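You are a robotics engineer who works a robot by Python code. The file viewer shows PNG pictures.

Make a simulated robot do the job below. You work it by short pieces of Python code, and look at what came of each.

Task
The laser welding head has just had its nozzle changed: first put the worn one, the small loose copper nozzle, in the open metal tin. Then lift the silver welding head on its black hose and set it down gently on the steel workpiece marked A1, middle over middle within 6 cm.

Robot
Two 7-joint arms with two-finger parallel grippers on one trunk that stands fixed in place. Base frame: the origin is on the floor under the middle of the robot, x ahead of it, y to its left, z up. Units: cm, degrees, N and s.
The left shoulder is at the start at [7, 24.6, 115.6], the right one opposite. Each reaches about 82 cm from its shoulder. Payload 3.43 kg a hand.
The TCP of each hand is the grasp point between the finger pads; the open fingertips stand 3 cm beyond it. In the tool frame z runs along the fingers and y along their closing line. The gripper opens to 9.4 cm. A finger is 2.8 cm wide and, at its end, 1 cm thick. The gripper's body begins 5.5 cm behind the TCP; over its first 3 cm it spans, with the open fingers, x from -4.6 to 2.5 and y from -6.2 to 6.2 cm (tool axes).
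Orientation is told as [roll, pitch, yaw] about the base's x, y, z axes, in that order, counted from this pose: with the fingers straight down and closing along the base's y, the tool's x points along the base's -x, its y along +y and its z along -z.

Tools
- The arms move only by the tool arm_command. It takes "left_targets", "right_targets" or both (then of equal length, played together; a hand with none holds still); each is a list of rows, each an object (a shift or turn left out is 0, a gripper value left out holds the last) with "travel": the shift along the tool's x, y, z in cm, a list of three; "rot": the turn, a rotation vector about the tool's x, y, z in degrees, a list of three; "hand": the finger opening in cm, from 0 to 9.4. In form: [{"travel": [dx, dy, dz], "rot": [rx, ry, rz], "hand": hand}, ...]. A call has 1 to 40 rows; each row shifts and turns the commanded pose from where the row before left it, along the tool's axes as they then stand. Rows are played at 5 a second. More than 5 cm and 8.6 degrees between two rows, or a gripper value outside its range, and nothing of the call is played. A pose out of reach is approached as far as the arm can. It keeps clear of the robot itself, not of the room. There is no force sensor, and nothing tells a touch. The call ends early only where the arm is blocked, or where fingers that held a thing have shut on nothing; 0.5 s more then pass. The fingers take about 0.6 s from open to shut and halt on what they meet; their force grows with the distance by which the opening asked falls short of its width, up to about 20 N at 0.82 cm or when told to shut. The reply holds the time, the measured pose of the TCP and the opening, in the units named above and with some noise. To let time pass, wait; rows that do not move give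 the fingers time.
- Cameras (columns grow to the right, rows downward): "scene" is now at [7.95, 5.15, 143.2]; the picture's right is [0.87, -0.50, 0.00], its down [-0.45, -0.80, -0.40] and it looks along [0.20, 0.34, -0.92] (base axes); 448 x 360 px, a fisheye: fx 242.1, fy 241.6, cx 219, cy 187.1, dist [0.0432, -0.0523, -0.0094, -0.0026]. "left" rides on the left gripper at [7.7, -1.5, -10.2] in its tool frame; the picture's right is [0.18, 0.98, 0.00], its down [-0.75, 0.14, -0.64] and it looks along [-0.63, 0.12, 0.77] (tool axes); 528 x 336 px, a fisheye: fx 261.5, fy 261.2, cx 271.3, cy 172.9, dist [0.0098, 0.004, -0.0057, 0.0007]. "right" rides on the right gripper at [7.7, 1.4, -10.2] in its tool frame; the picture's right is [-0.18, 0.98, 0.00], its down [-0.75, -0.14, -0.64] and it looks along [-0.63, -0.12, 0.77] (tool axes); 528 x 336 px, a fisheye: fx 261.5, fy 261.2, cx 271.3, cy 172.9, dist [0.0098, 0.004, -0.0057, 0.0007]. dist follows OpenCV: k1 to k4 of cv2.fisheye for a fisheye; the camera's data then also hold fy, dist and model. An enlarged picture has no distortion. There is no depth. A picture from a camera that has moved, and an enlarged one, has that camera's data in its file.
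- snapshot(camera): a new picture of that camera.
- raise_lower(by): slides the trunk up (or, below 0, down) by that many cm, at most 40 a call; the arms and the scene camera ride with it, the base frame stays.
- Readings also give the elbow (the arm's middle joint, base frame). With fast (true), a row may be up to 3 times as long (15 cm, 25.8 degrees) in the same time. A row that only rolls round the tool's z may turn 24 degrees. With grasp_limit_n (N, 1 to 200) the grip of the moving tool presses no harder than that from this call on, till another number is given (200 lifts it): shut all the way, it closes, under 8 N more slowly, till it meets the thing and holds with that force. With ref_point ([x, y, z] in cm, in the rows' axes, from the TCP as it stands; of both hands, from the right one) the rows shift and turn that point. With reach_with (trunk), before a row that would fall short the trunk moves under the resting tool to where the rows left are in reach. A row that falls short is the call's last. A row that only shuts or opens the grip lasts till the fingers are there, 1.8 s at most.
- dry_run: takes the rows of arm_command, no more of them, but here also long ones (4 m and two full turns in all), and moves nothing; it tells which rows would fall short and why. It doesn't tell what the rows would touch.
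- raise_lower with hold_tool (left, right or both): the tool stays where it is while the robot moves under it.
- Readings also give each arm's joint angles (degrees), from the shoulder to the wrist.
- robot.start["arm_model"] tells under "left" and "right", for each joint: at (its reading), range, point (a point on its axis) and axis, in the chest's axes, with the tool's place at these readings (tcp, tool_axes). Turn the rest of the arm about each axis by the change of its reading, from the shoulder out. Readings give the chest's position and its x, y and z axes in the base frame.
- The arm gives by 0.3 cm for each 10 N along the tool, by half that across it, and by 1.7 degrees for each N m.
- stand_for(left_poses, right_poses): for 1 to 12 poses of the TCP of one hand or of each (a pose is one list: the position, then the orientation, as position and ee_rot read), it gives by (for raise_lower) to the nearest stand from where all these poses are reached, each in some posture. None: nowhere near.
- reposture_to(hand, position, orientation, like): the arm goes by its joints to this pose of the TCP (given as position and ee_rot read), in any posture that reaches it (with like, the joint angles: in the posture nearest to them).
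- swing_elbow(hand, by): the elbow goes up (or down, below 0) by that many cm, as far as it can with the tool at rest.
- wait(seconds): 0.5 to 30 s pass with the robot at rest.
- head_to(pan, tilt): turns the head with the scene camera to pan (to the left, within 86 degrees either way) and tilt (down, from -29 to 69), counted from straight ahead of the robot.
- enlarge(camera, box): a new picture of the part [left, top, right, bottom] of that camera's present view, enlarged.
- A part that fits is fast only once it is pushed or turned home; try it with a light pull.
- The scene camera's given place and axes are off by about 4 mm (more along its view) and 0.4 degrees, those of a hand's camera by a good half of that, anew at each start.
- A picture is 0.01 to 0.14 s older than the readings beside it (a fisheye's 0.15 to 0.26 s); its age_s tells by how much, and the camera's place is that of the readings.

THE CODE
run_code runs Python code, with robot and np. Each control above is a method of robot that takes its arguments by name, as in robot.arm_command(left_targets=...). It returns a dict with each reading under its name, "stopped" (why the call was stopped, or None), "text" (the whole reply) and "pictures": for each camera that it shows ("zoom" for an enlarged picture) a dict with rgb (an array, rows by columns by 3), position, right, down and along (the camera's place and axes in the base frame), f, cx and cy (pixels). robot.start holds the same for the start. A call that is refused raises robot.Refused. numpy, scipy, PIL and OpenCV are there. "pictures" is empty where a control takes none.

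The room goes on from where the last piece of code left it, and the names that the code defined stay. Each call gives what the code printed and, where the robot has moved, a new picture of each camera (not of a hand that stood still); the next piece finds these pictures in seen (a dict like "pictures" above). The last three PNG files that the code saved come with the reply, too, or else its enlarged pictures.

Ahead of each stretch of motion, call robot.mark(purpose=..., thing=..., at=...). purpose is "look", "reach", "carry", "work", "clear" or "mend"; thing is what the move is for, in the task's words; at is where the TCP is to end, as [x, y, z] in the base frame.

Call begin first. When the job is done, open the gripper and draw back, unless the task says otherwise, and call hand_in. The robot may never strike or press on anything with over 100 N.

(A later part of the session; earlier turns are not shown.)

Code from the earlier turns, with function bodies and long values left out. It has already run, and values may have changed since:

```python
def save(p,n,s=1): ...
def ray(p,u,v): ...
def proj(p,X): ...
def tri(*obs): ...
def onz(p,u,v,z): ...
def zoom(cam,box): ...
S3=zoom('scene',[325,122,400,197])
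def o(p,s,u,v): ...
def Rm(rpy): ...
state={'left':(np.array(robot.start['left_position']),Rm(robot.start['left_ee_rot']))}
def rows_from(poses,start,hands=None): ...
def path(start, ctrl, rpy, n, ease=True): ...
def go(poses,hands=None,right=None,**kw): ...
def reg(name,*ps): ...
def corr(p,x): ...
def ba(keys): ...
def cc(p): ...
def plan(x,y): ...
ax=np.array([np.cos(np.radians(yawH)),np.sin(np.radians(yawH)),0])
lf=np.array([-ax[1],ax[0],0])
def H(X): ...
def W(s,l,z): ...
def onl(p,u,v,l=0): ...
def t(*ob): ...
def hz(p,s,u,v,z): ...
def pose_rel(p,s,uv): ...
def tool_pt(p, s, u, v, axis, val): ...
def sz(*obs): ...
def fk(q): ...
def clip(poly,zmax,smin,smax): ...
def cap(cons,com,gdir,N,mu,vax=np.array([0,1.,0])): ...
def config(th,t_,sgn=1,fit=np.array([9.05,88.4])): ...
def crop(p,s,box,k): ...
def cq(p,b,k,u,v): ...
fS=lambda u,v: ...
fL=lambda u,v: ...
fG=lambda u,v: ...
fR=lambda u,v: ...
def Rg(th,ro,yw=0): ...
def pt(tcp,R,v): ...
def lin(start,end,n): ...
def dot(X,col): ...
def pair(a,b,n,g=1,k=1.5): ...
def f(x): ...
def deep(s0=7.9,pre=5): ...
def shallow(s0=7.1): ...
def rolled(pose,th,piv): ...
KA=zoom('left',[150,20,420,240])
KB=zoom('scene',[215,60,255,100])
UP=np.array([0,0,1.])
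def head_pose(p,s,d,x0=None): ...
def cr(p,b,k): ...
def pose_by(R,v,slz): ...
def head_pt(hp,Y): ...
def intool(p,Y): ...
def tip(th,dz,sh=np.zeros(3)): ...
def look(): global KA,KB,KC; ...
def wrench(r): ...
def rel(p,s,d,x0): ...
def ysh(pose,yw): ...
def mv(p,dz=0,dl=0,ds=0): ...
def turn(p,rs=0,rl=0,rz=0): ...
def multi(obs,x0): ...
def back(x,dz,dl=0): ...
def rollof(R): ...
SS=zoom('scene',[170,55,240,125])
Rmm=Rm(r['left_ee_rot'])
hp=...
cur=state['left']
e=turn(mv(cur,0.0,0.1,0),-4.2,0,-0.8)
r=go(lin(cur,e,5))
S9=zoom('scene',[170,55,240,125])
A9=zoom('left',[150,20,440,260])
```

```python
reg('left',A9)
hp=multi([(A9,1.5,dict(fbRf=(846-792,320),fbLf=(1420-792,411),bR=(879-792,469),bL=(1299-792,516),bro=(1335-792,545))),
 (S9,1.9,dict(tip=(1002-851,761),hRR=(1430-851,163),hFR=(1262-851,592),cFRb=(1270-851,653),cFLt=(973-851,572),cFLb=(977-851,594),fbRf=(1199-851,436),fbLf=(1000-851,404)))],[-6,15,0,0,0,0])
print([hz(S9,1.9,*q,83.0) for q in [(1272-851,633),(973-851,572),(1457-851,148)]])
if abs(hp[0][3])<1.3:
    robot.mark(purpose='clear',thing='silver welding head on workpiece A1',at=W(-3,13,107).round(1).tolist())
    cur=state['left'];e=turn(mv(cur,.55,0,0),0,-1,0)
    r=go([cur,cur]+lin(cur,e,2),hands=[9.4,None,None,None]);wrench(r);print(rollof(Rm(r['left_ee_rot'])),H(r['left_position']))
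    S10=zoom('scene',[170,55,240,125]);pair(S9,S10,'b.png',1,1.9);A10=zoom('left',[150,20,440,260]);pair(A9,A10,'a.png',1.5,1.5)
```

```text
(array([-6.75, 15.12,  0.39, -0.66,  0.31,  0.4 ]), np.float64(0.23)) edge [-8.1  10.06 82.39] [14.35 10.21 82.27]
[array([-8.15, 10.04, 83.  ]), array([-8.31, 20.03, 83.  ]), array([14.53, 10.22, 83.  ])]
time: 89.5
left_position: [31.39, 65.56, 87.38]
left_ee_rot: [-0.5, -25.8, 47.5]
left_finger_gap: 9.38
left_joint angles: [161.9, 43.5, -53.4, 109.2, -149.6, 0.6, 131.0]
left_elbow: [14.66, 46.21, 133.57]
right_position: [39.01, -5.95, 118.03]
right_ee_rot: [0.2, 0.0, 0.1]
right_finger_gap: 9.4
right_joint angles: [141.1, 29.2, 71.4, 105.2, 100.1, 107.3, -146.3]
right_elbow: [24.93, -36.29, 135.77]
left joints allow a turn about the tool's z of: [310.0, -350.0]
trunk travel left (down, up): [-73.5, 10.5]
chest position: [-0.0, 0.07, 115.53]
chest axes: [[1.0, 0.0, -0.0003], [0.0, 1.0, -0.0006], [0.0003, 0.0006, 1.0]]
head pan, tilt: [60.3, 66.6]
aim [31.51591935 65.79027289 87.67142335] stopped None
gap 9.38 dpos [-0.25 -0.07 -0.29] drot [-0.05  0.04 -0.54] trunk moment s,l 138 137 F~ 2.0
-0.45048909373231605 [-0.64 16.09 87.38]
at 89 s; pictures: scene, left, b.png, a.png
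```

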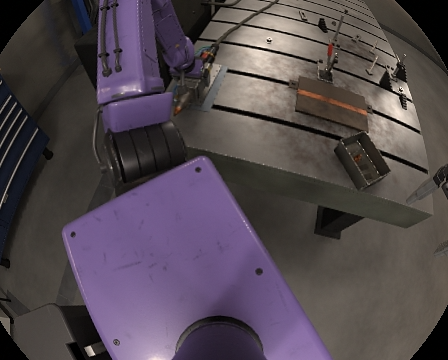

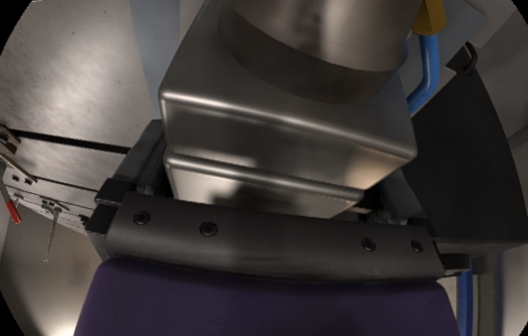

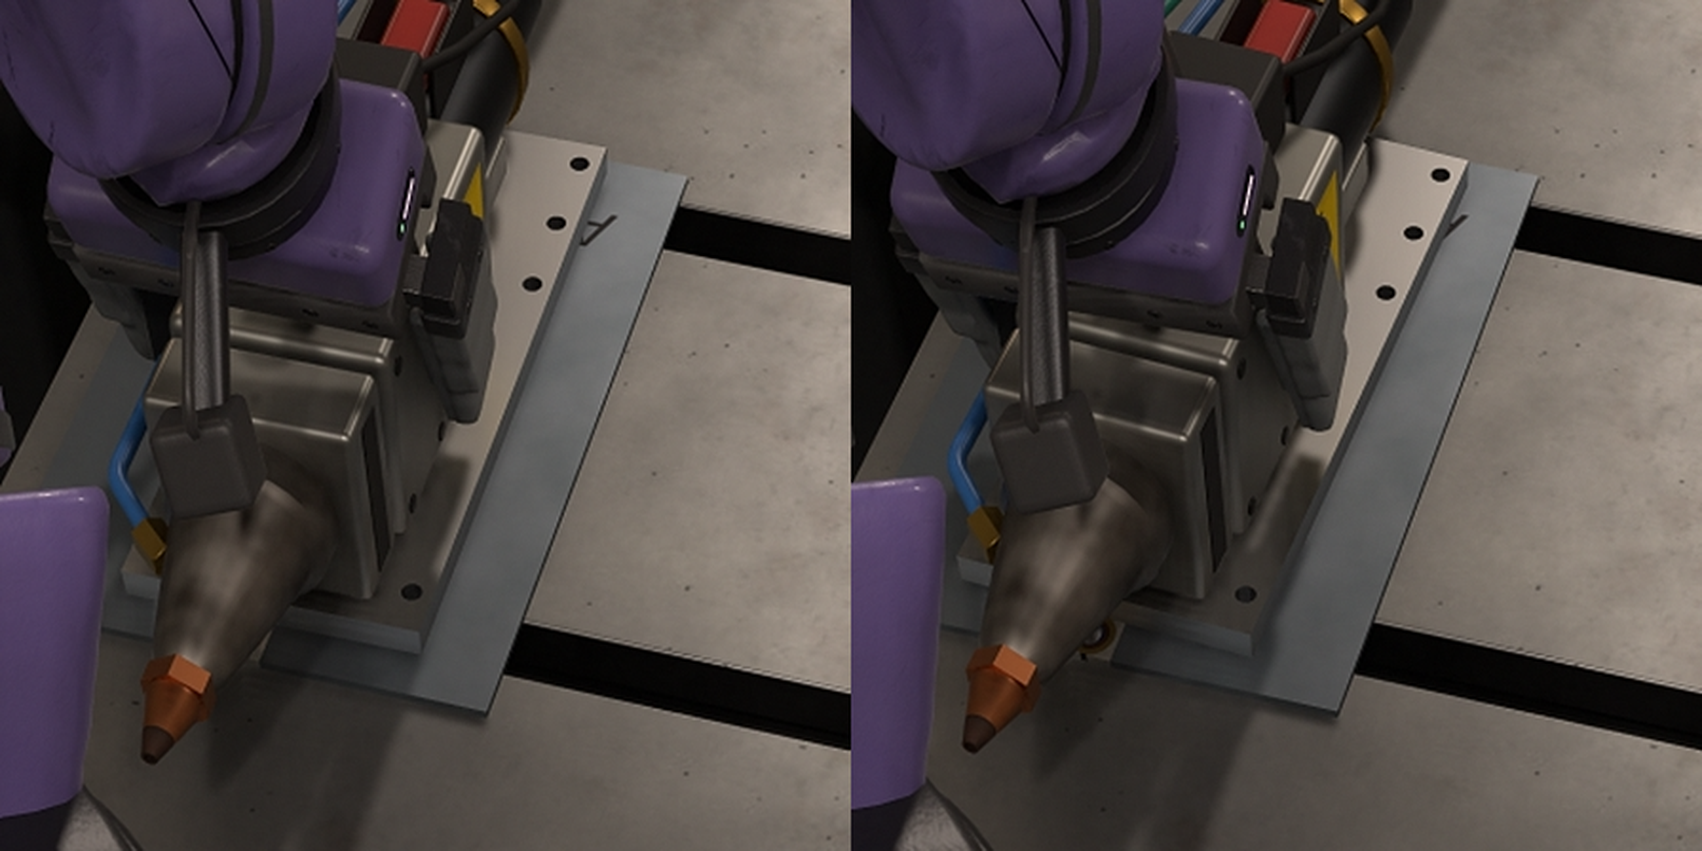

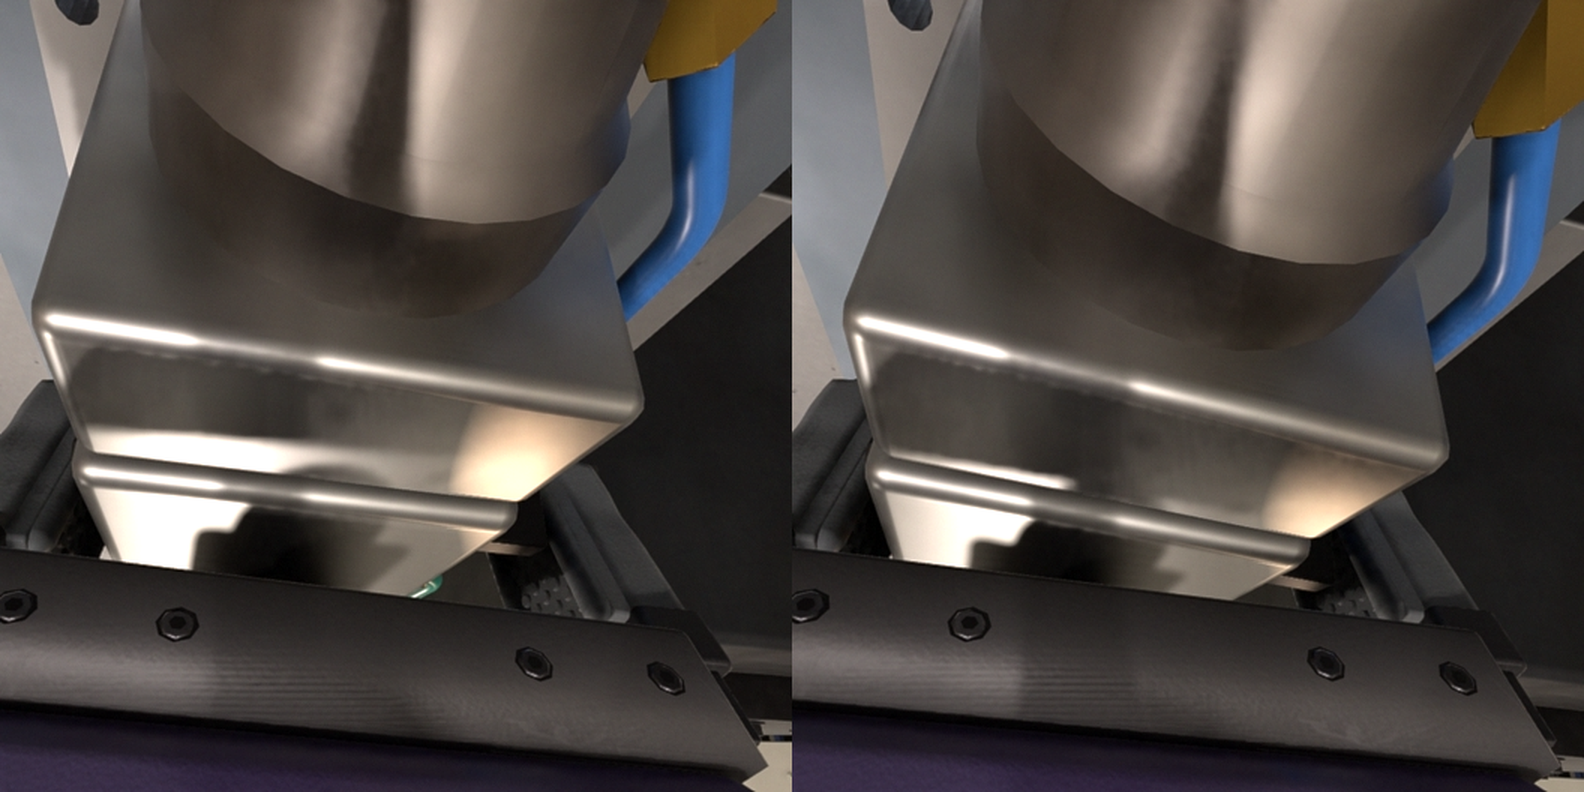

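```python
reg('left',A10);reg('scene',S10)
hp=multi([(A10,1.5,dict(fbRf=(865-792,321),fbLf=(1434-792,460),bR=(880-792,470),bL=(1298-792,555),bro=(1332-792,583))),
 (S10,1.9,dict(tip=(971-851,749),hRR=(1440-851,175),hFR=(1245-851,594),cFRb=(1251-851,657),cFLt=(957-851,558),cFLb=(961-851,581),fbRf=(1186-851,436),fbLf=(989-851,394)))],[-6,15,0,0,0,0])
pm=np.array(r['left_position']);Rmm=Rm(r['left_ee_rot'])
Rhd=np.array([head_pt(hp,v)-head_pt(hp,[0,0,0]) for v in np.eye(3)]).T
def inhead(X): return (Rhd.T@(X-head_pt(hp,[0,0,0]))).round(2)
for n_,v in dict(tcp=[0,0,0],Lfr=[1.1,4.46,-1.3],Lrr=[-1.1,4.46,0],Lrt=[-1.4,4.7,3],Rfr=[1.1,-4.46,-3.3],Rrr=[-1.1,-4.46,.4],Rft=[1.4,-4.7,3]).items(): print(n_,inhead(pm+Rmm@np.array(v)))
```

```text
(array([-7.12, 15.23,  0.36,  1.12,  0.91, -2.25]), np.float64(0.29)) edge [-8.46 10.6  82.46] [13.97  9.72 82.1 ]
tcp [ 6.17  0.89 86.88]
Lfr [ 4.26  5.23 87.42]
Lrr [ 6.8   5.42 87.25]
Lrt [ 8.4   5.72 84.69]
Rfr [ 4.05 -3.68 89.46]
Rrr [ 7.67 -3.46 87.14]
Rft [ 6.63 -3.88 83.7 ]
at 89 s; pictures: none, as the robot has not moved
```

```python
cur=state['left'];m1=turn(mv(cur,.6,0,0),1,0,-3.2);m2=turn(mv(m1,2.6,0,.2),0,0,-.8);m3=turn(mv(m2,5.5,0,0),0,-4,0)
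seq=lin(cur,m1,3)+lin(m1,m2,4)+lin(m2,m3,4)
end=[37,52,110]
seq+=path(m3,[m3[0]+10*UP,end],[0,-5,40],8,ease=False)
tx=robot.dry_run(left_targets=rows_from(seq,state['left']))['text'];print(tx)
if 'every row' in tx:
    robot.mark(purpose='clear',thing='silver welding head on workpiece A1',at=end)
    r=go(seq)
    F1=zoom('scene',[165,45,255,135]);F2=zoom('left',[230,0,450,200]);F3=zoom('scene',[325,122,400,197])
    save(F1,'a.png',2.2);save(F2,'b.png',2);pair(S3,F3,'c.png',1.3,1.5)
```

```text
every row is in reach
time: 93.8
left_position: [36.94, 51.82, 110.15]
left_ee_rot: [0.0, -5.2, 40.2]
left_finger_gap: 9.37
left_joint angles: [141.5, -15.1, -66.8, 109.4, -156.4, 80.6, 120.1]
left_elbow: [25.67, 19.66, 137.37]
right_position: [39.0, -5.95, 117.98]
right_ee_rot: [0.2, 0.0, 0.1]
right_finger_gap: 9.4
right_joint angles: [141.1, 29.2, 71.3, 105.3, 100.1, 107.2, -146.2]
right_elbow: [24.93, -36.29, 135.77]
left joints allow a turn about the tool's z of: [300.0, -120.0]
trunk travel left (down, up): [-73.5, 10.5]
chest position: [-0.01, -0.07, 115.63]
chest axes: [[1.0, 0.0, -0.0001], [0.0, 1.0, 0.0002], [0.0001, -0.0002, 1.0]]
head pan, tilt: [60.3, 66.6]
aim [ 37.  52. 110.] stopped None
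at 94 s; pictures: scene, left, a.png, b.png, c.png
```

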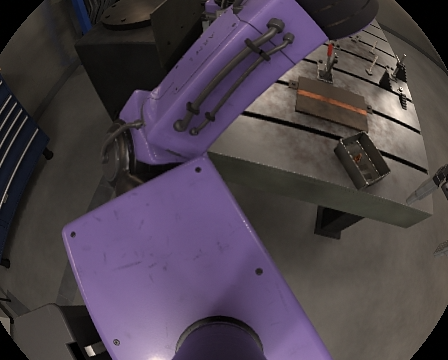

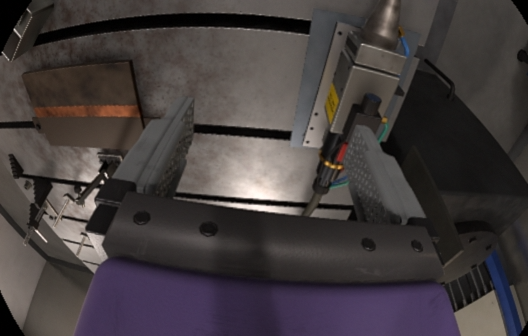

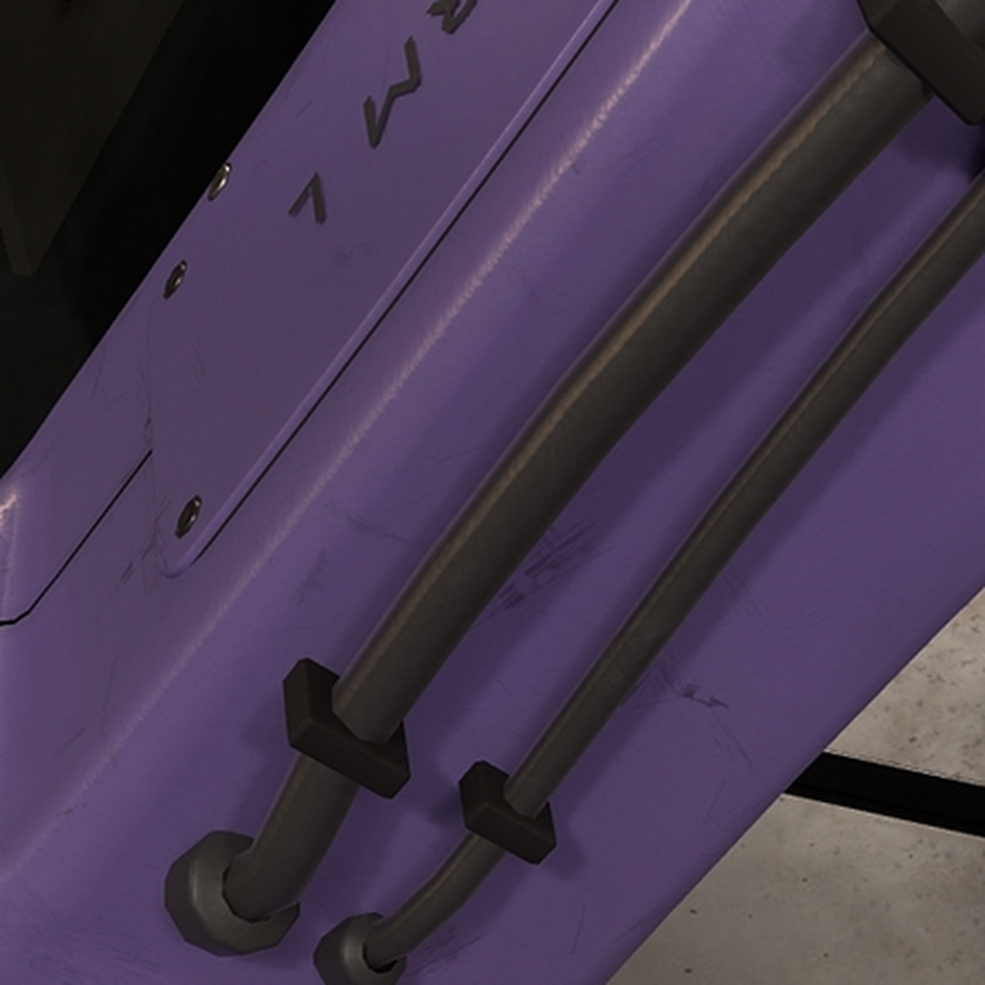

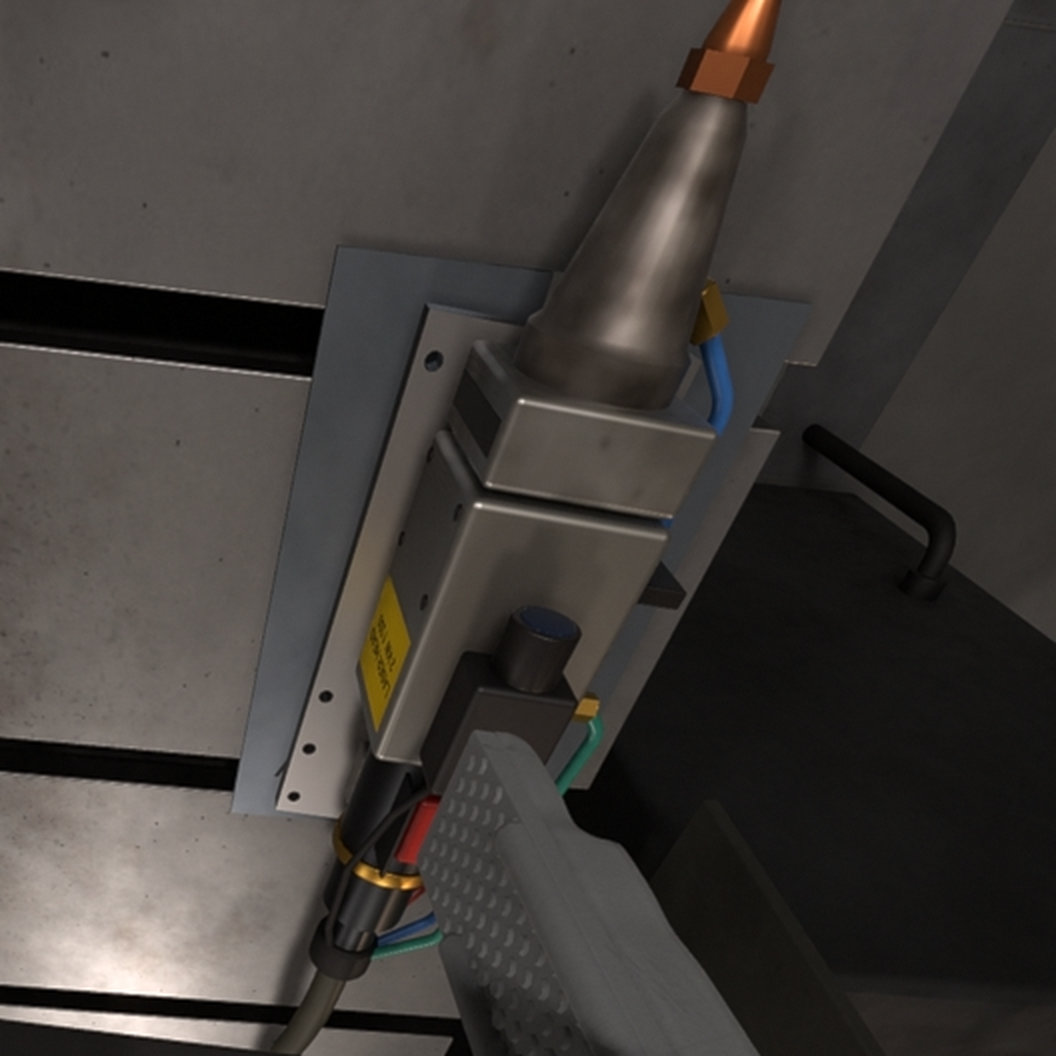

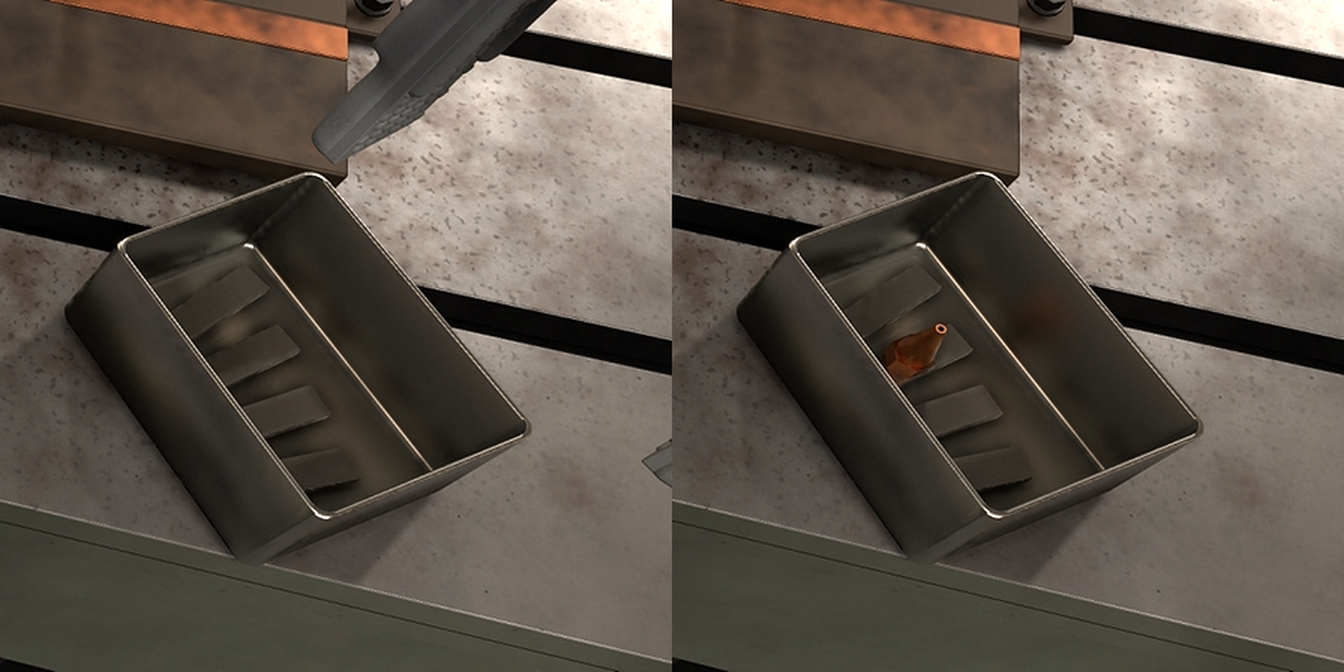

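```python
from PIL import Image
r = robot.snapshot(camera="scene")
p = r["pictures"]["scene"]
Image.fromarray(p["rgb"]).resize((896,720), Image.LANCZOS).save("final_scene.png")
r2 = robot.snapshot(camera="left")
p2 = r2["pictures"]["left"]
Image.fromarray(p2["rgb"]).resize((1056,672), Image.LANCZOS).save("final_left.png")
print(r2["text"][:1500])
```

```text
taken
at 94 s; pictures: final_scene.png, final_left.png
```

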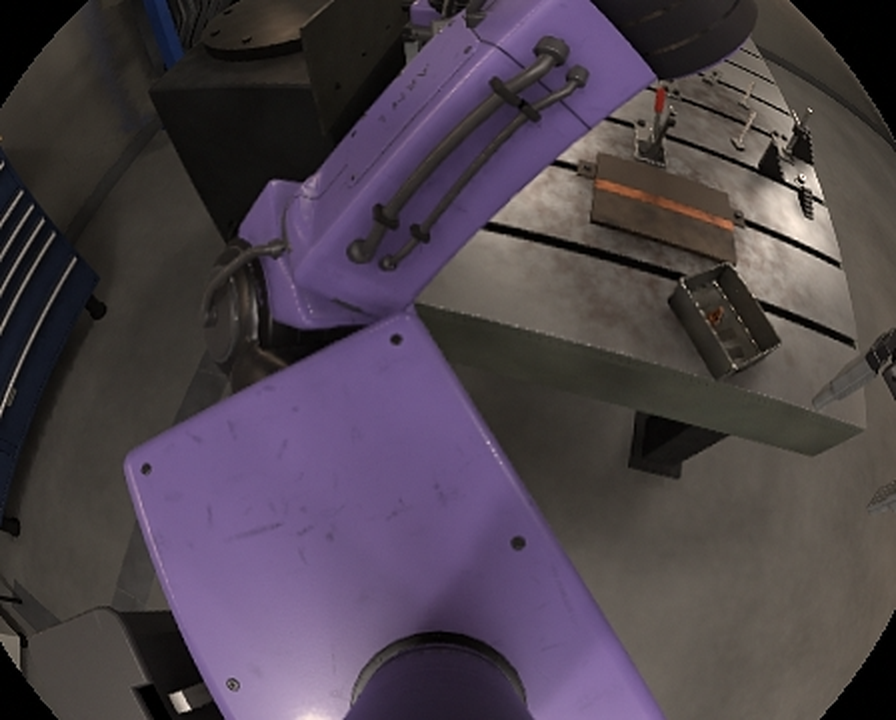

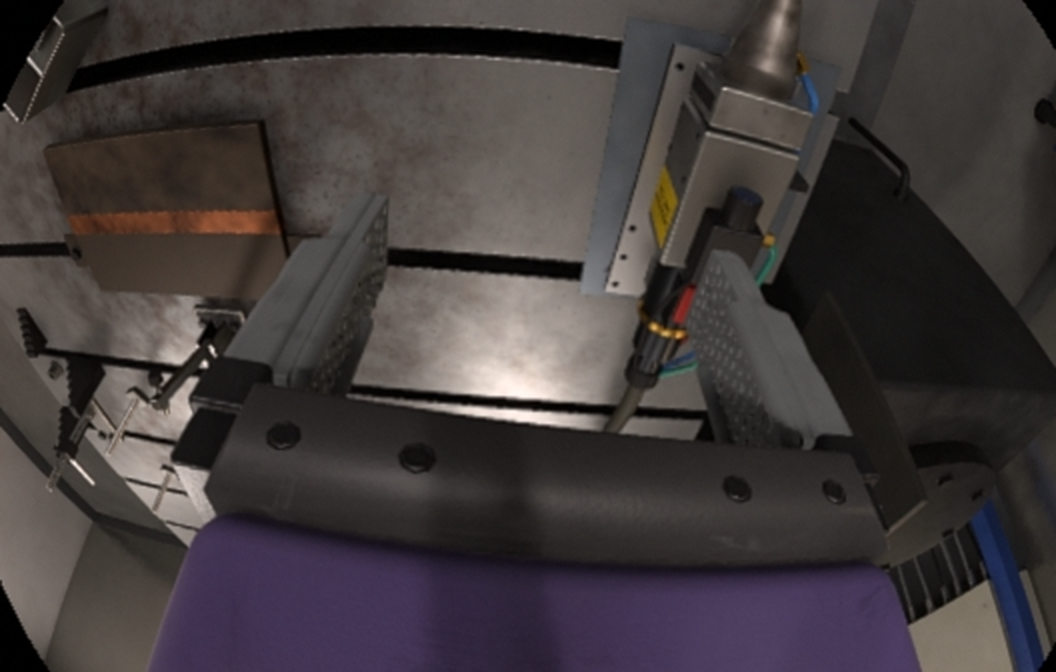

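Request:
hand_in()

```text
Handed in.
```

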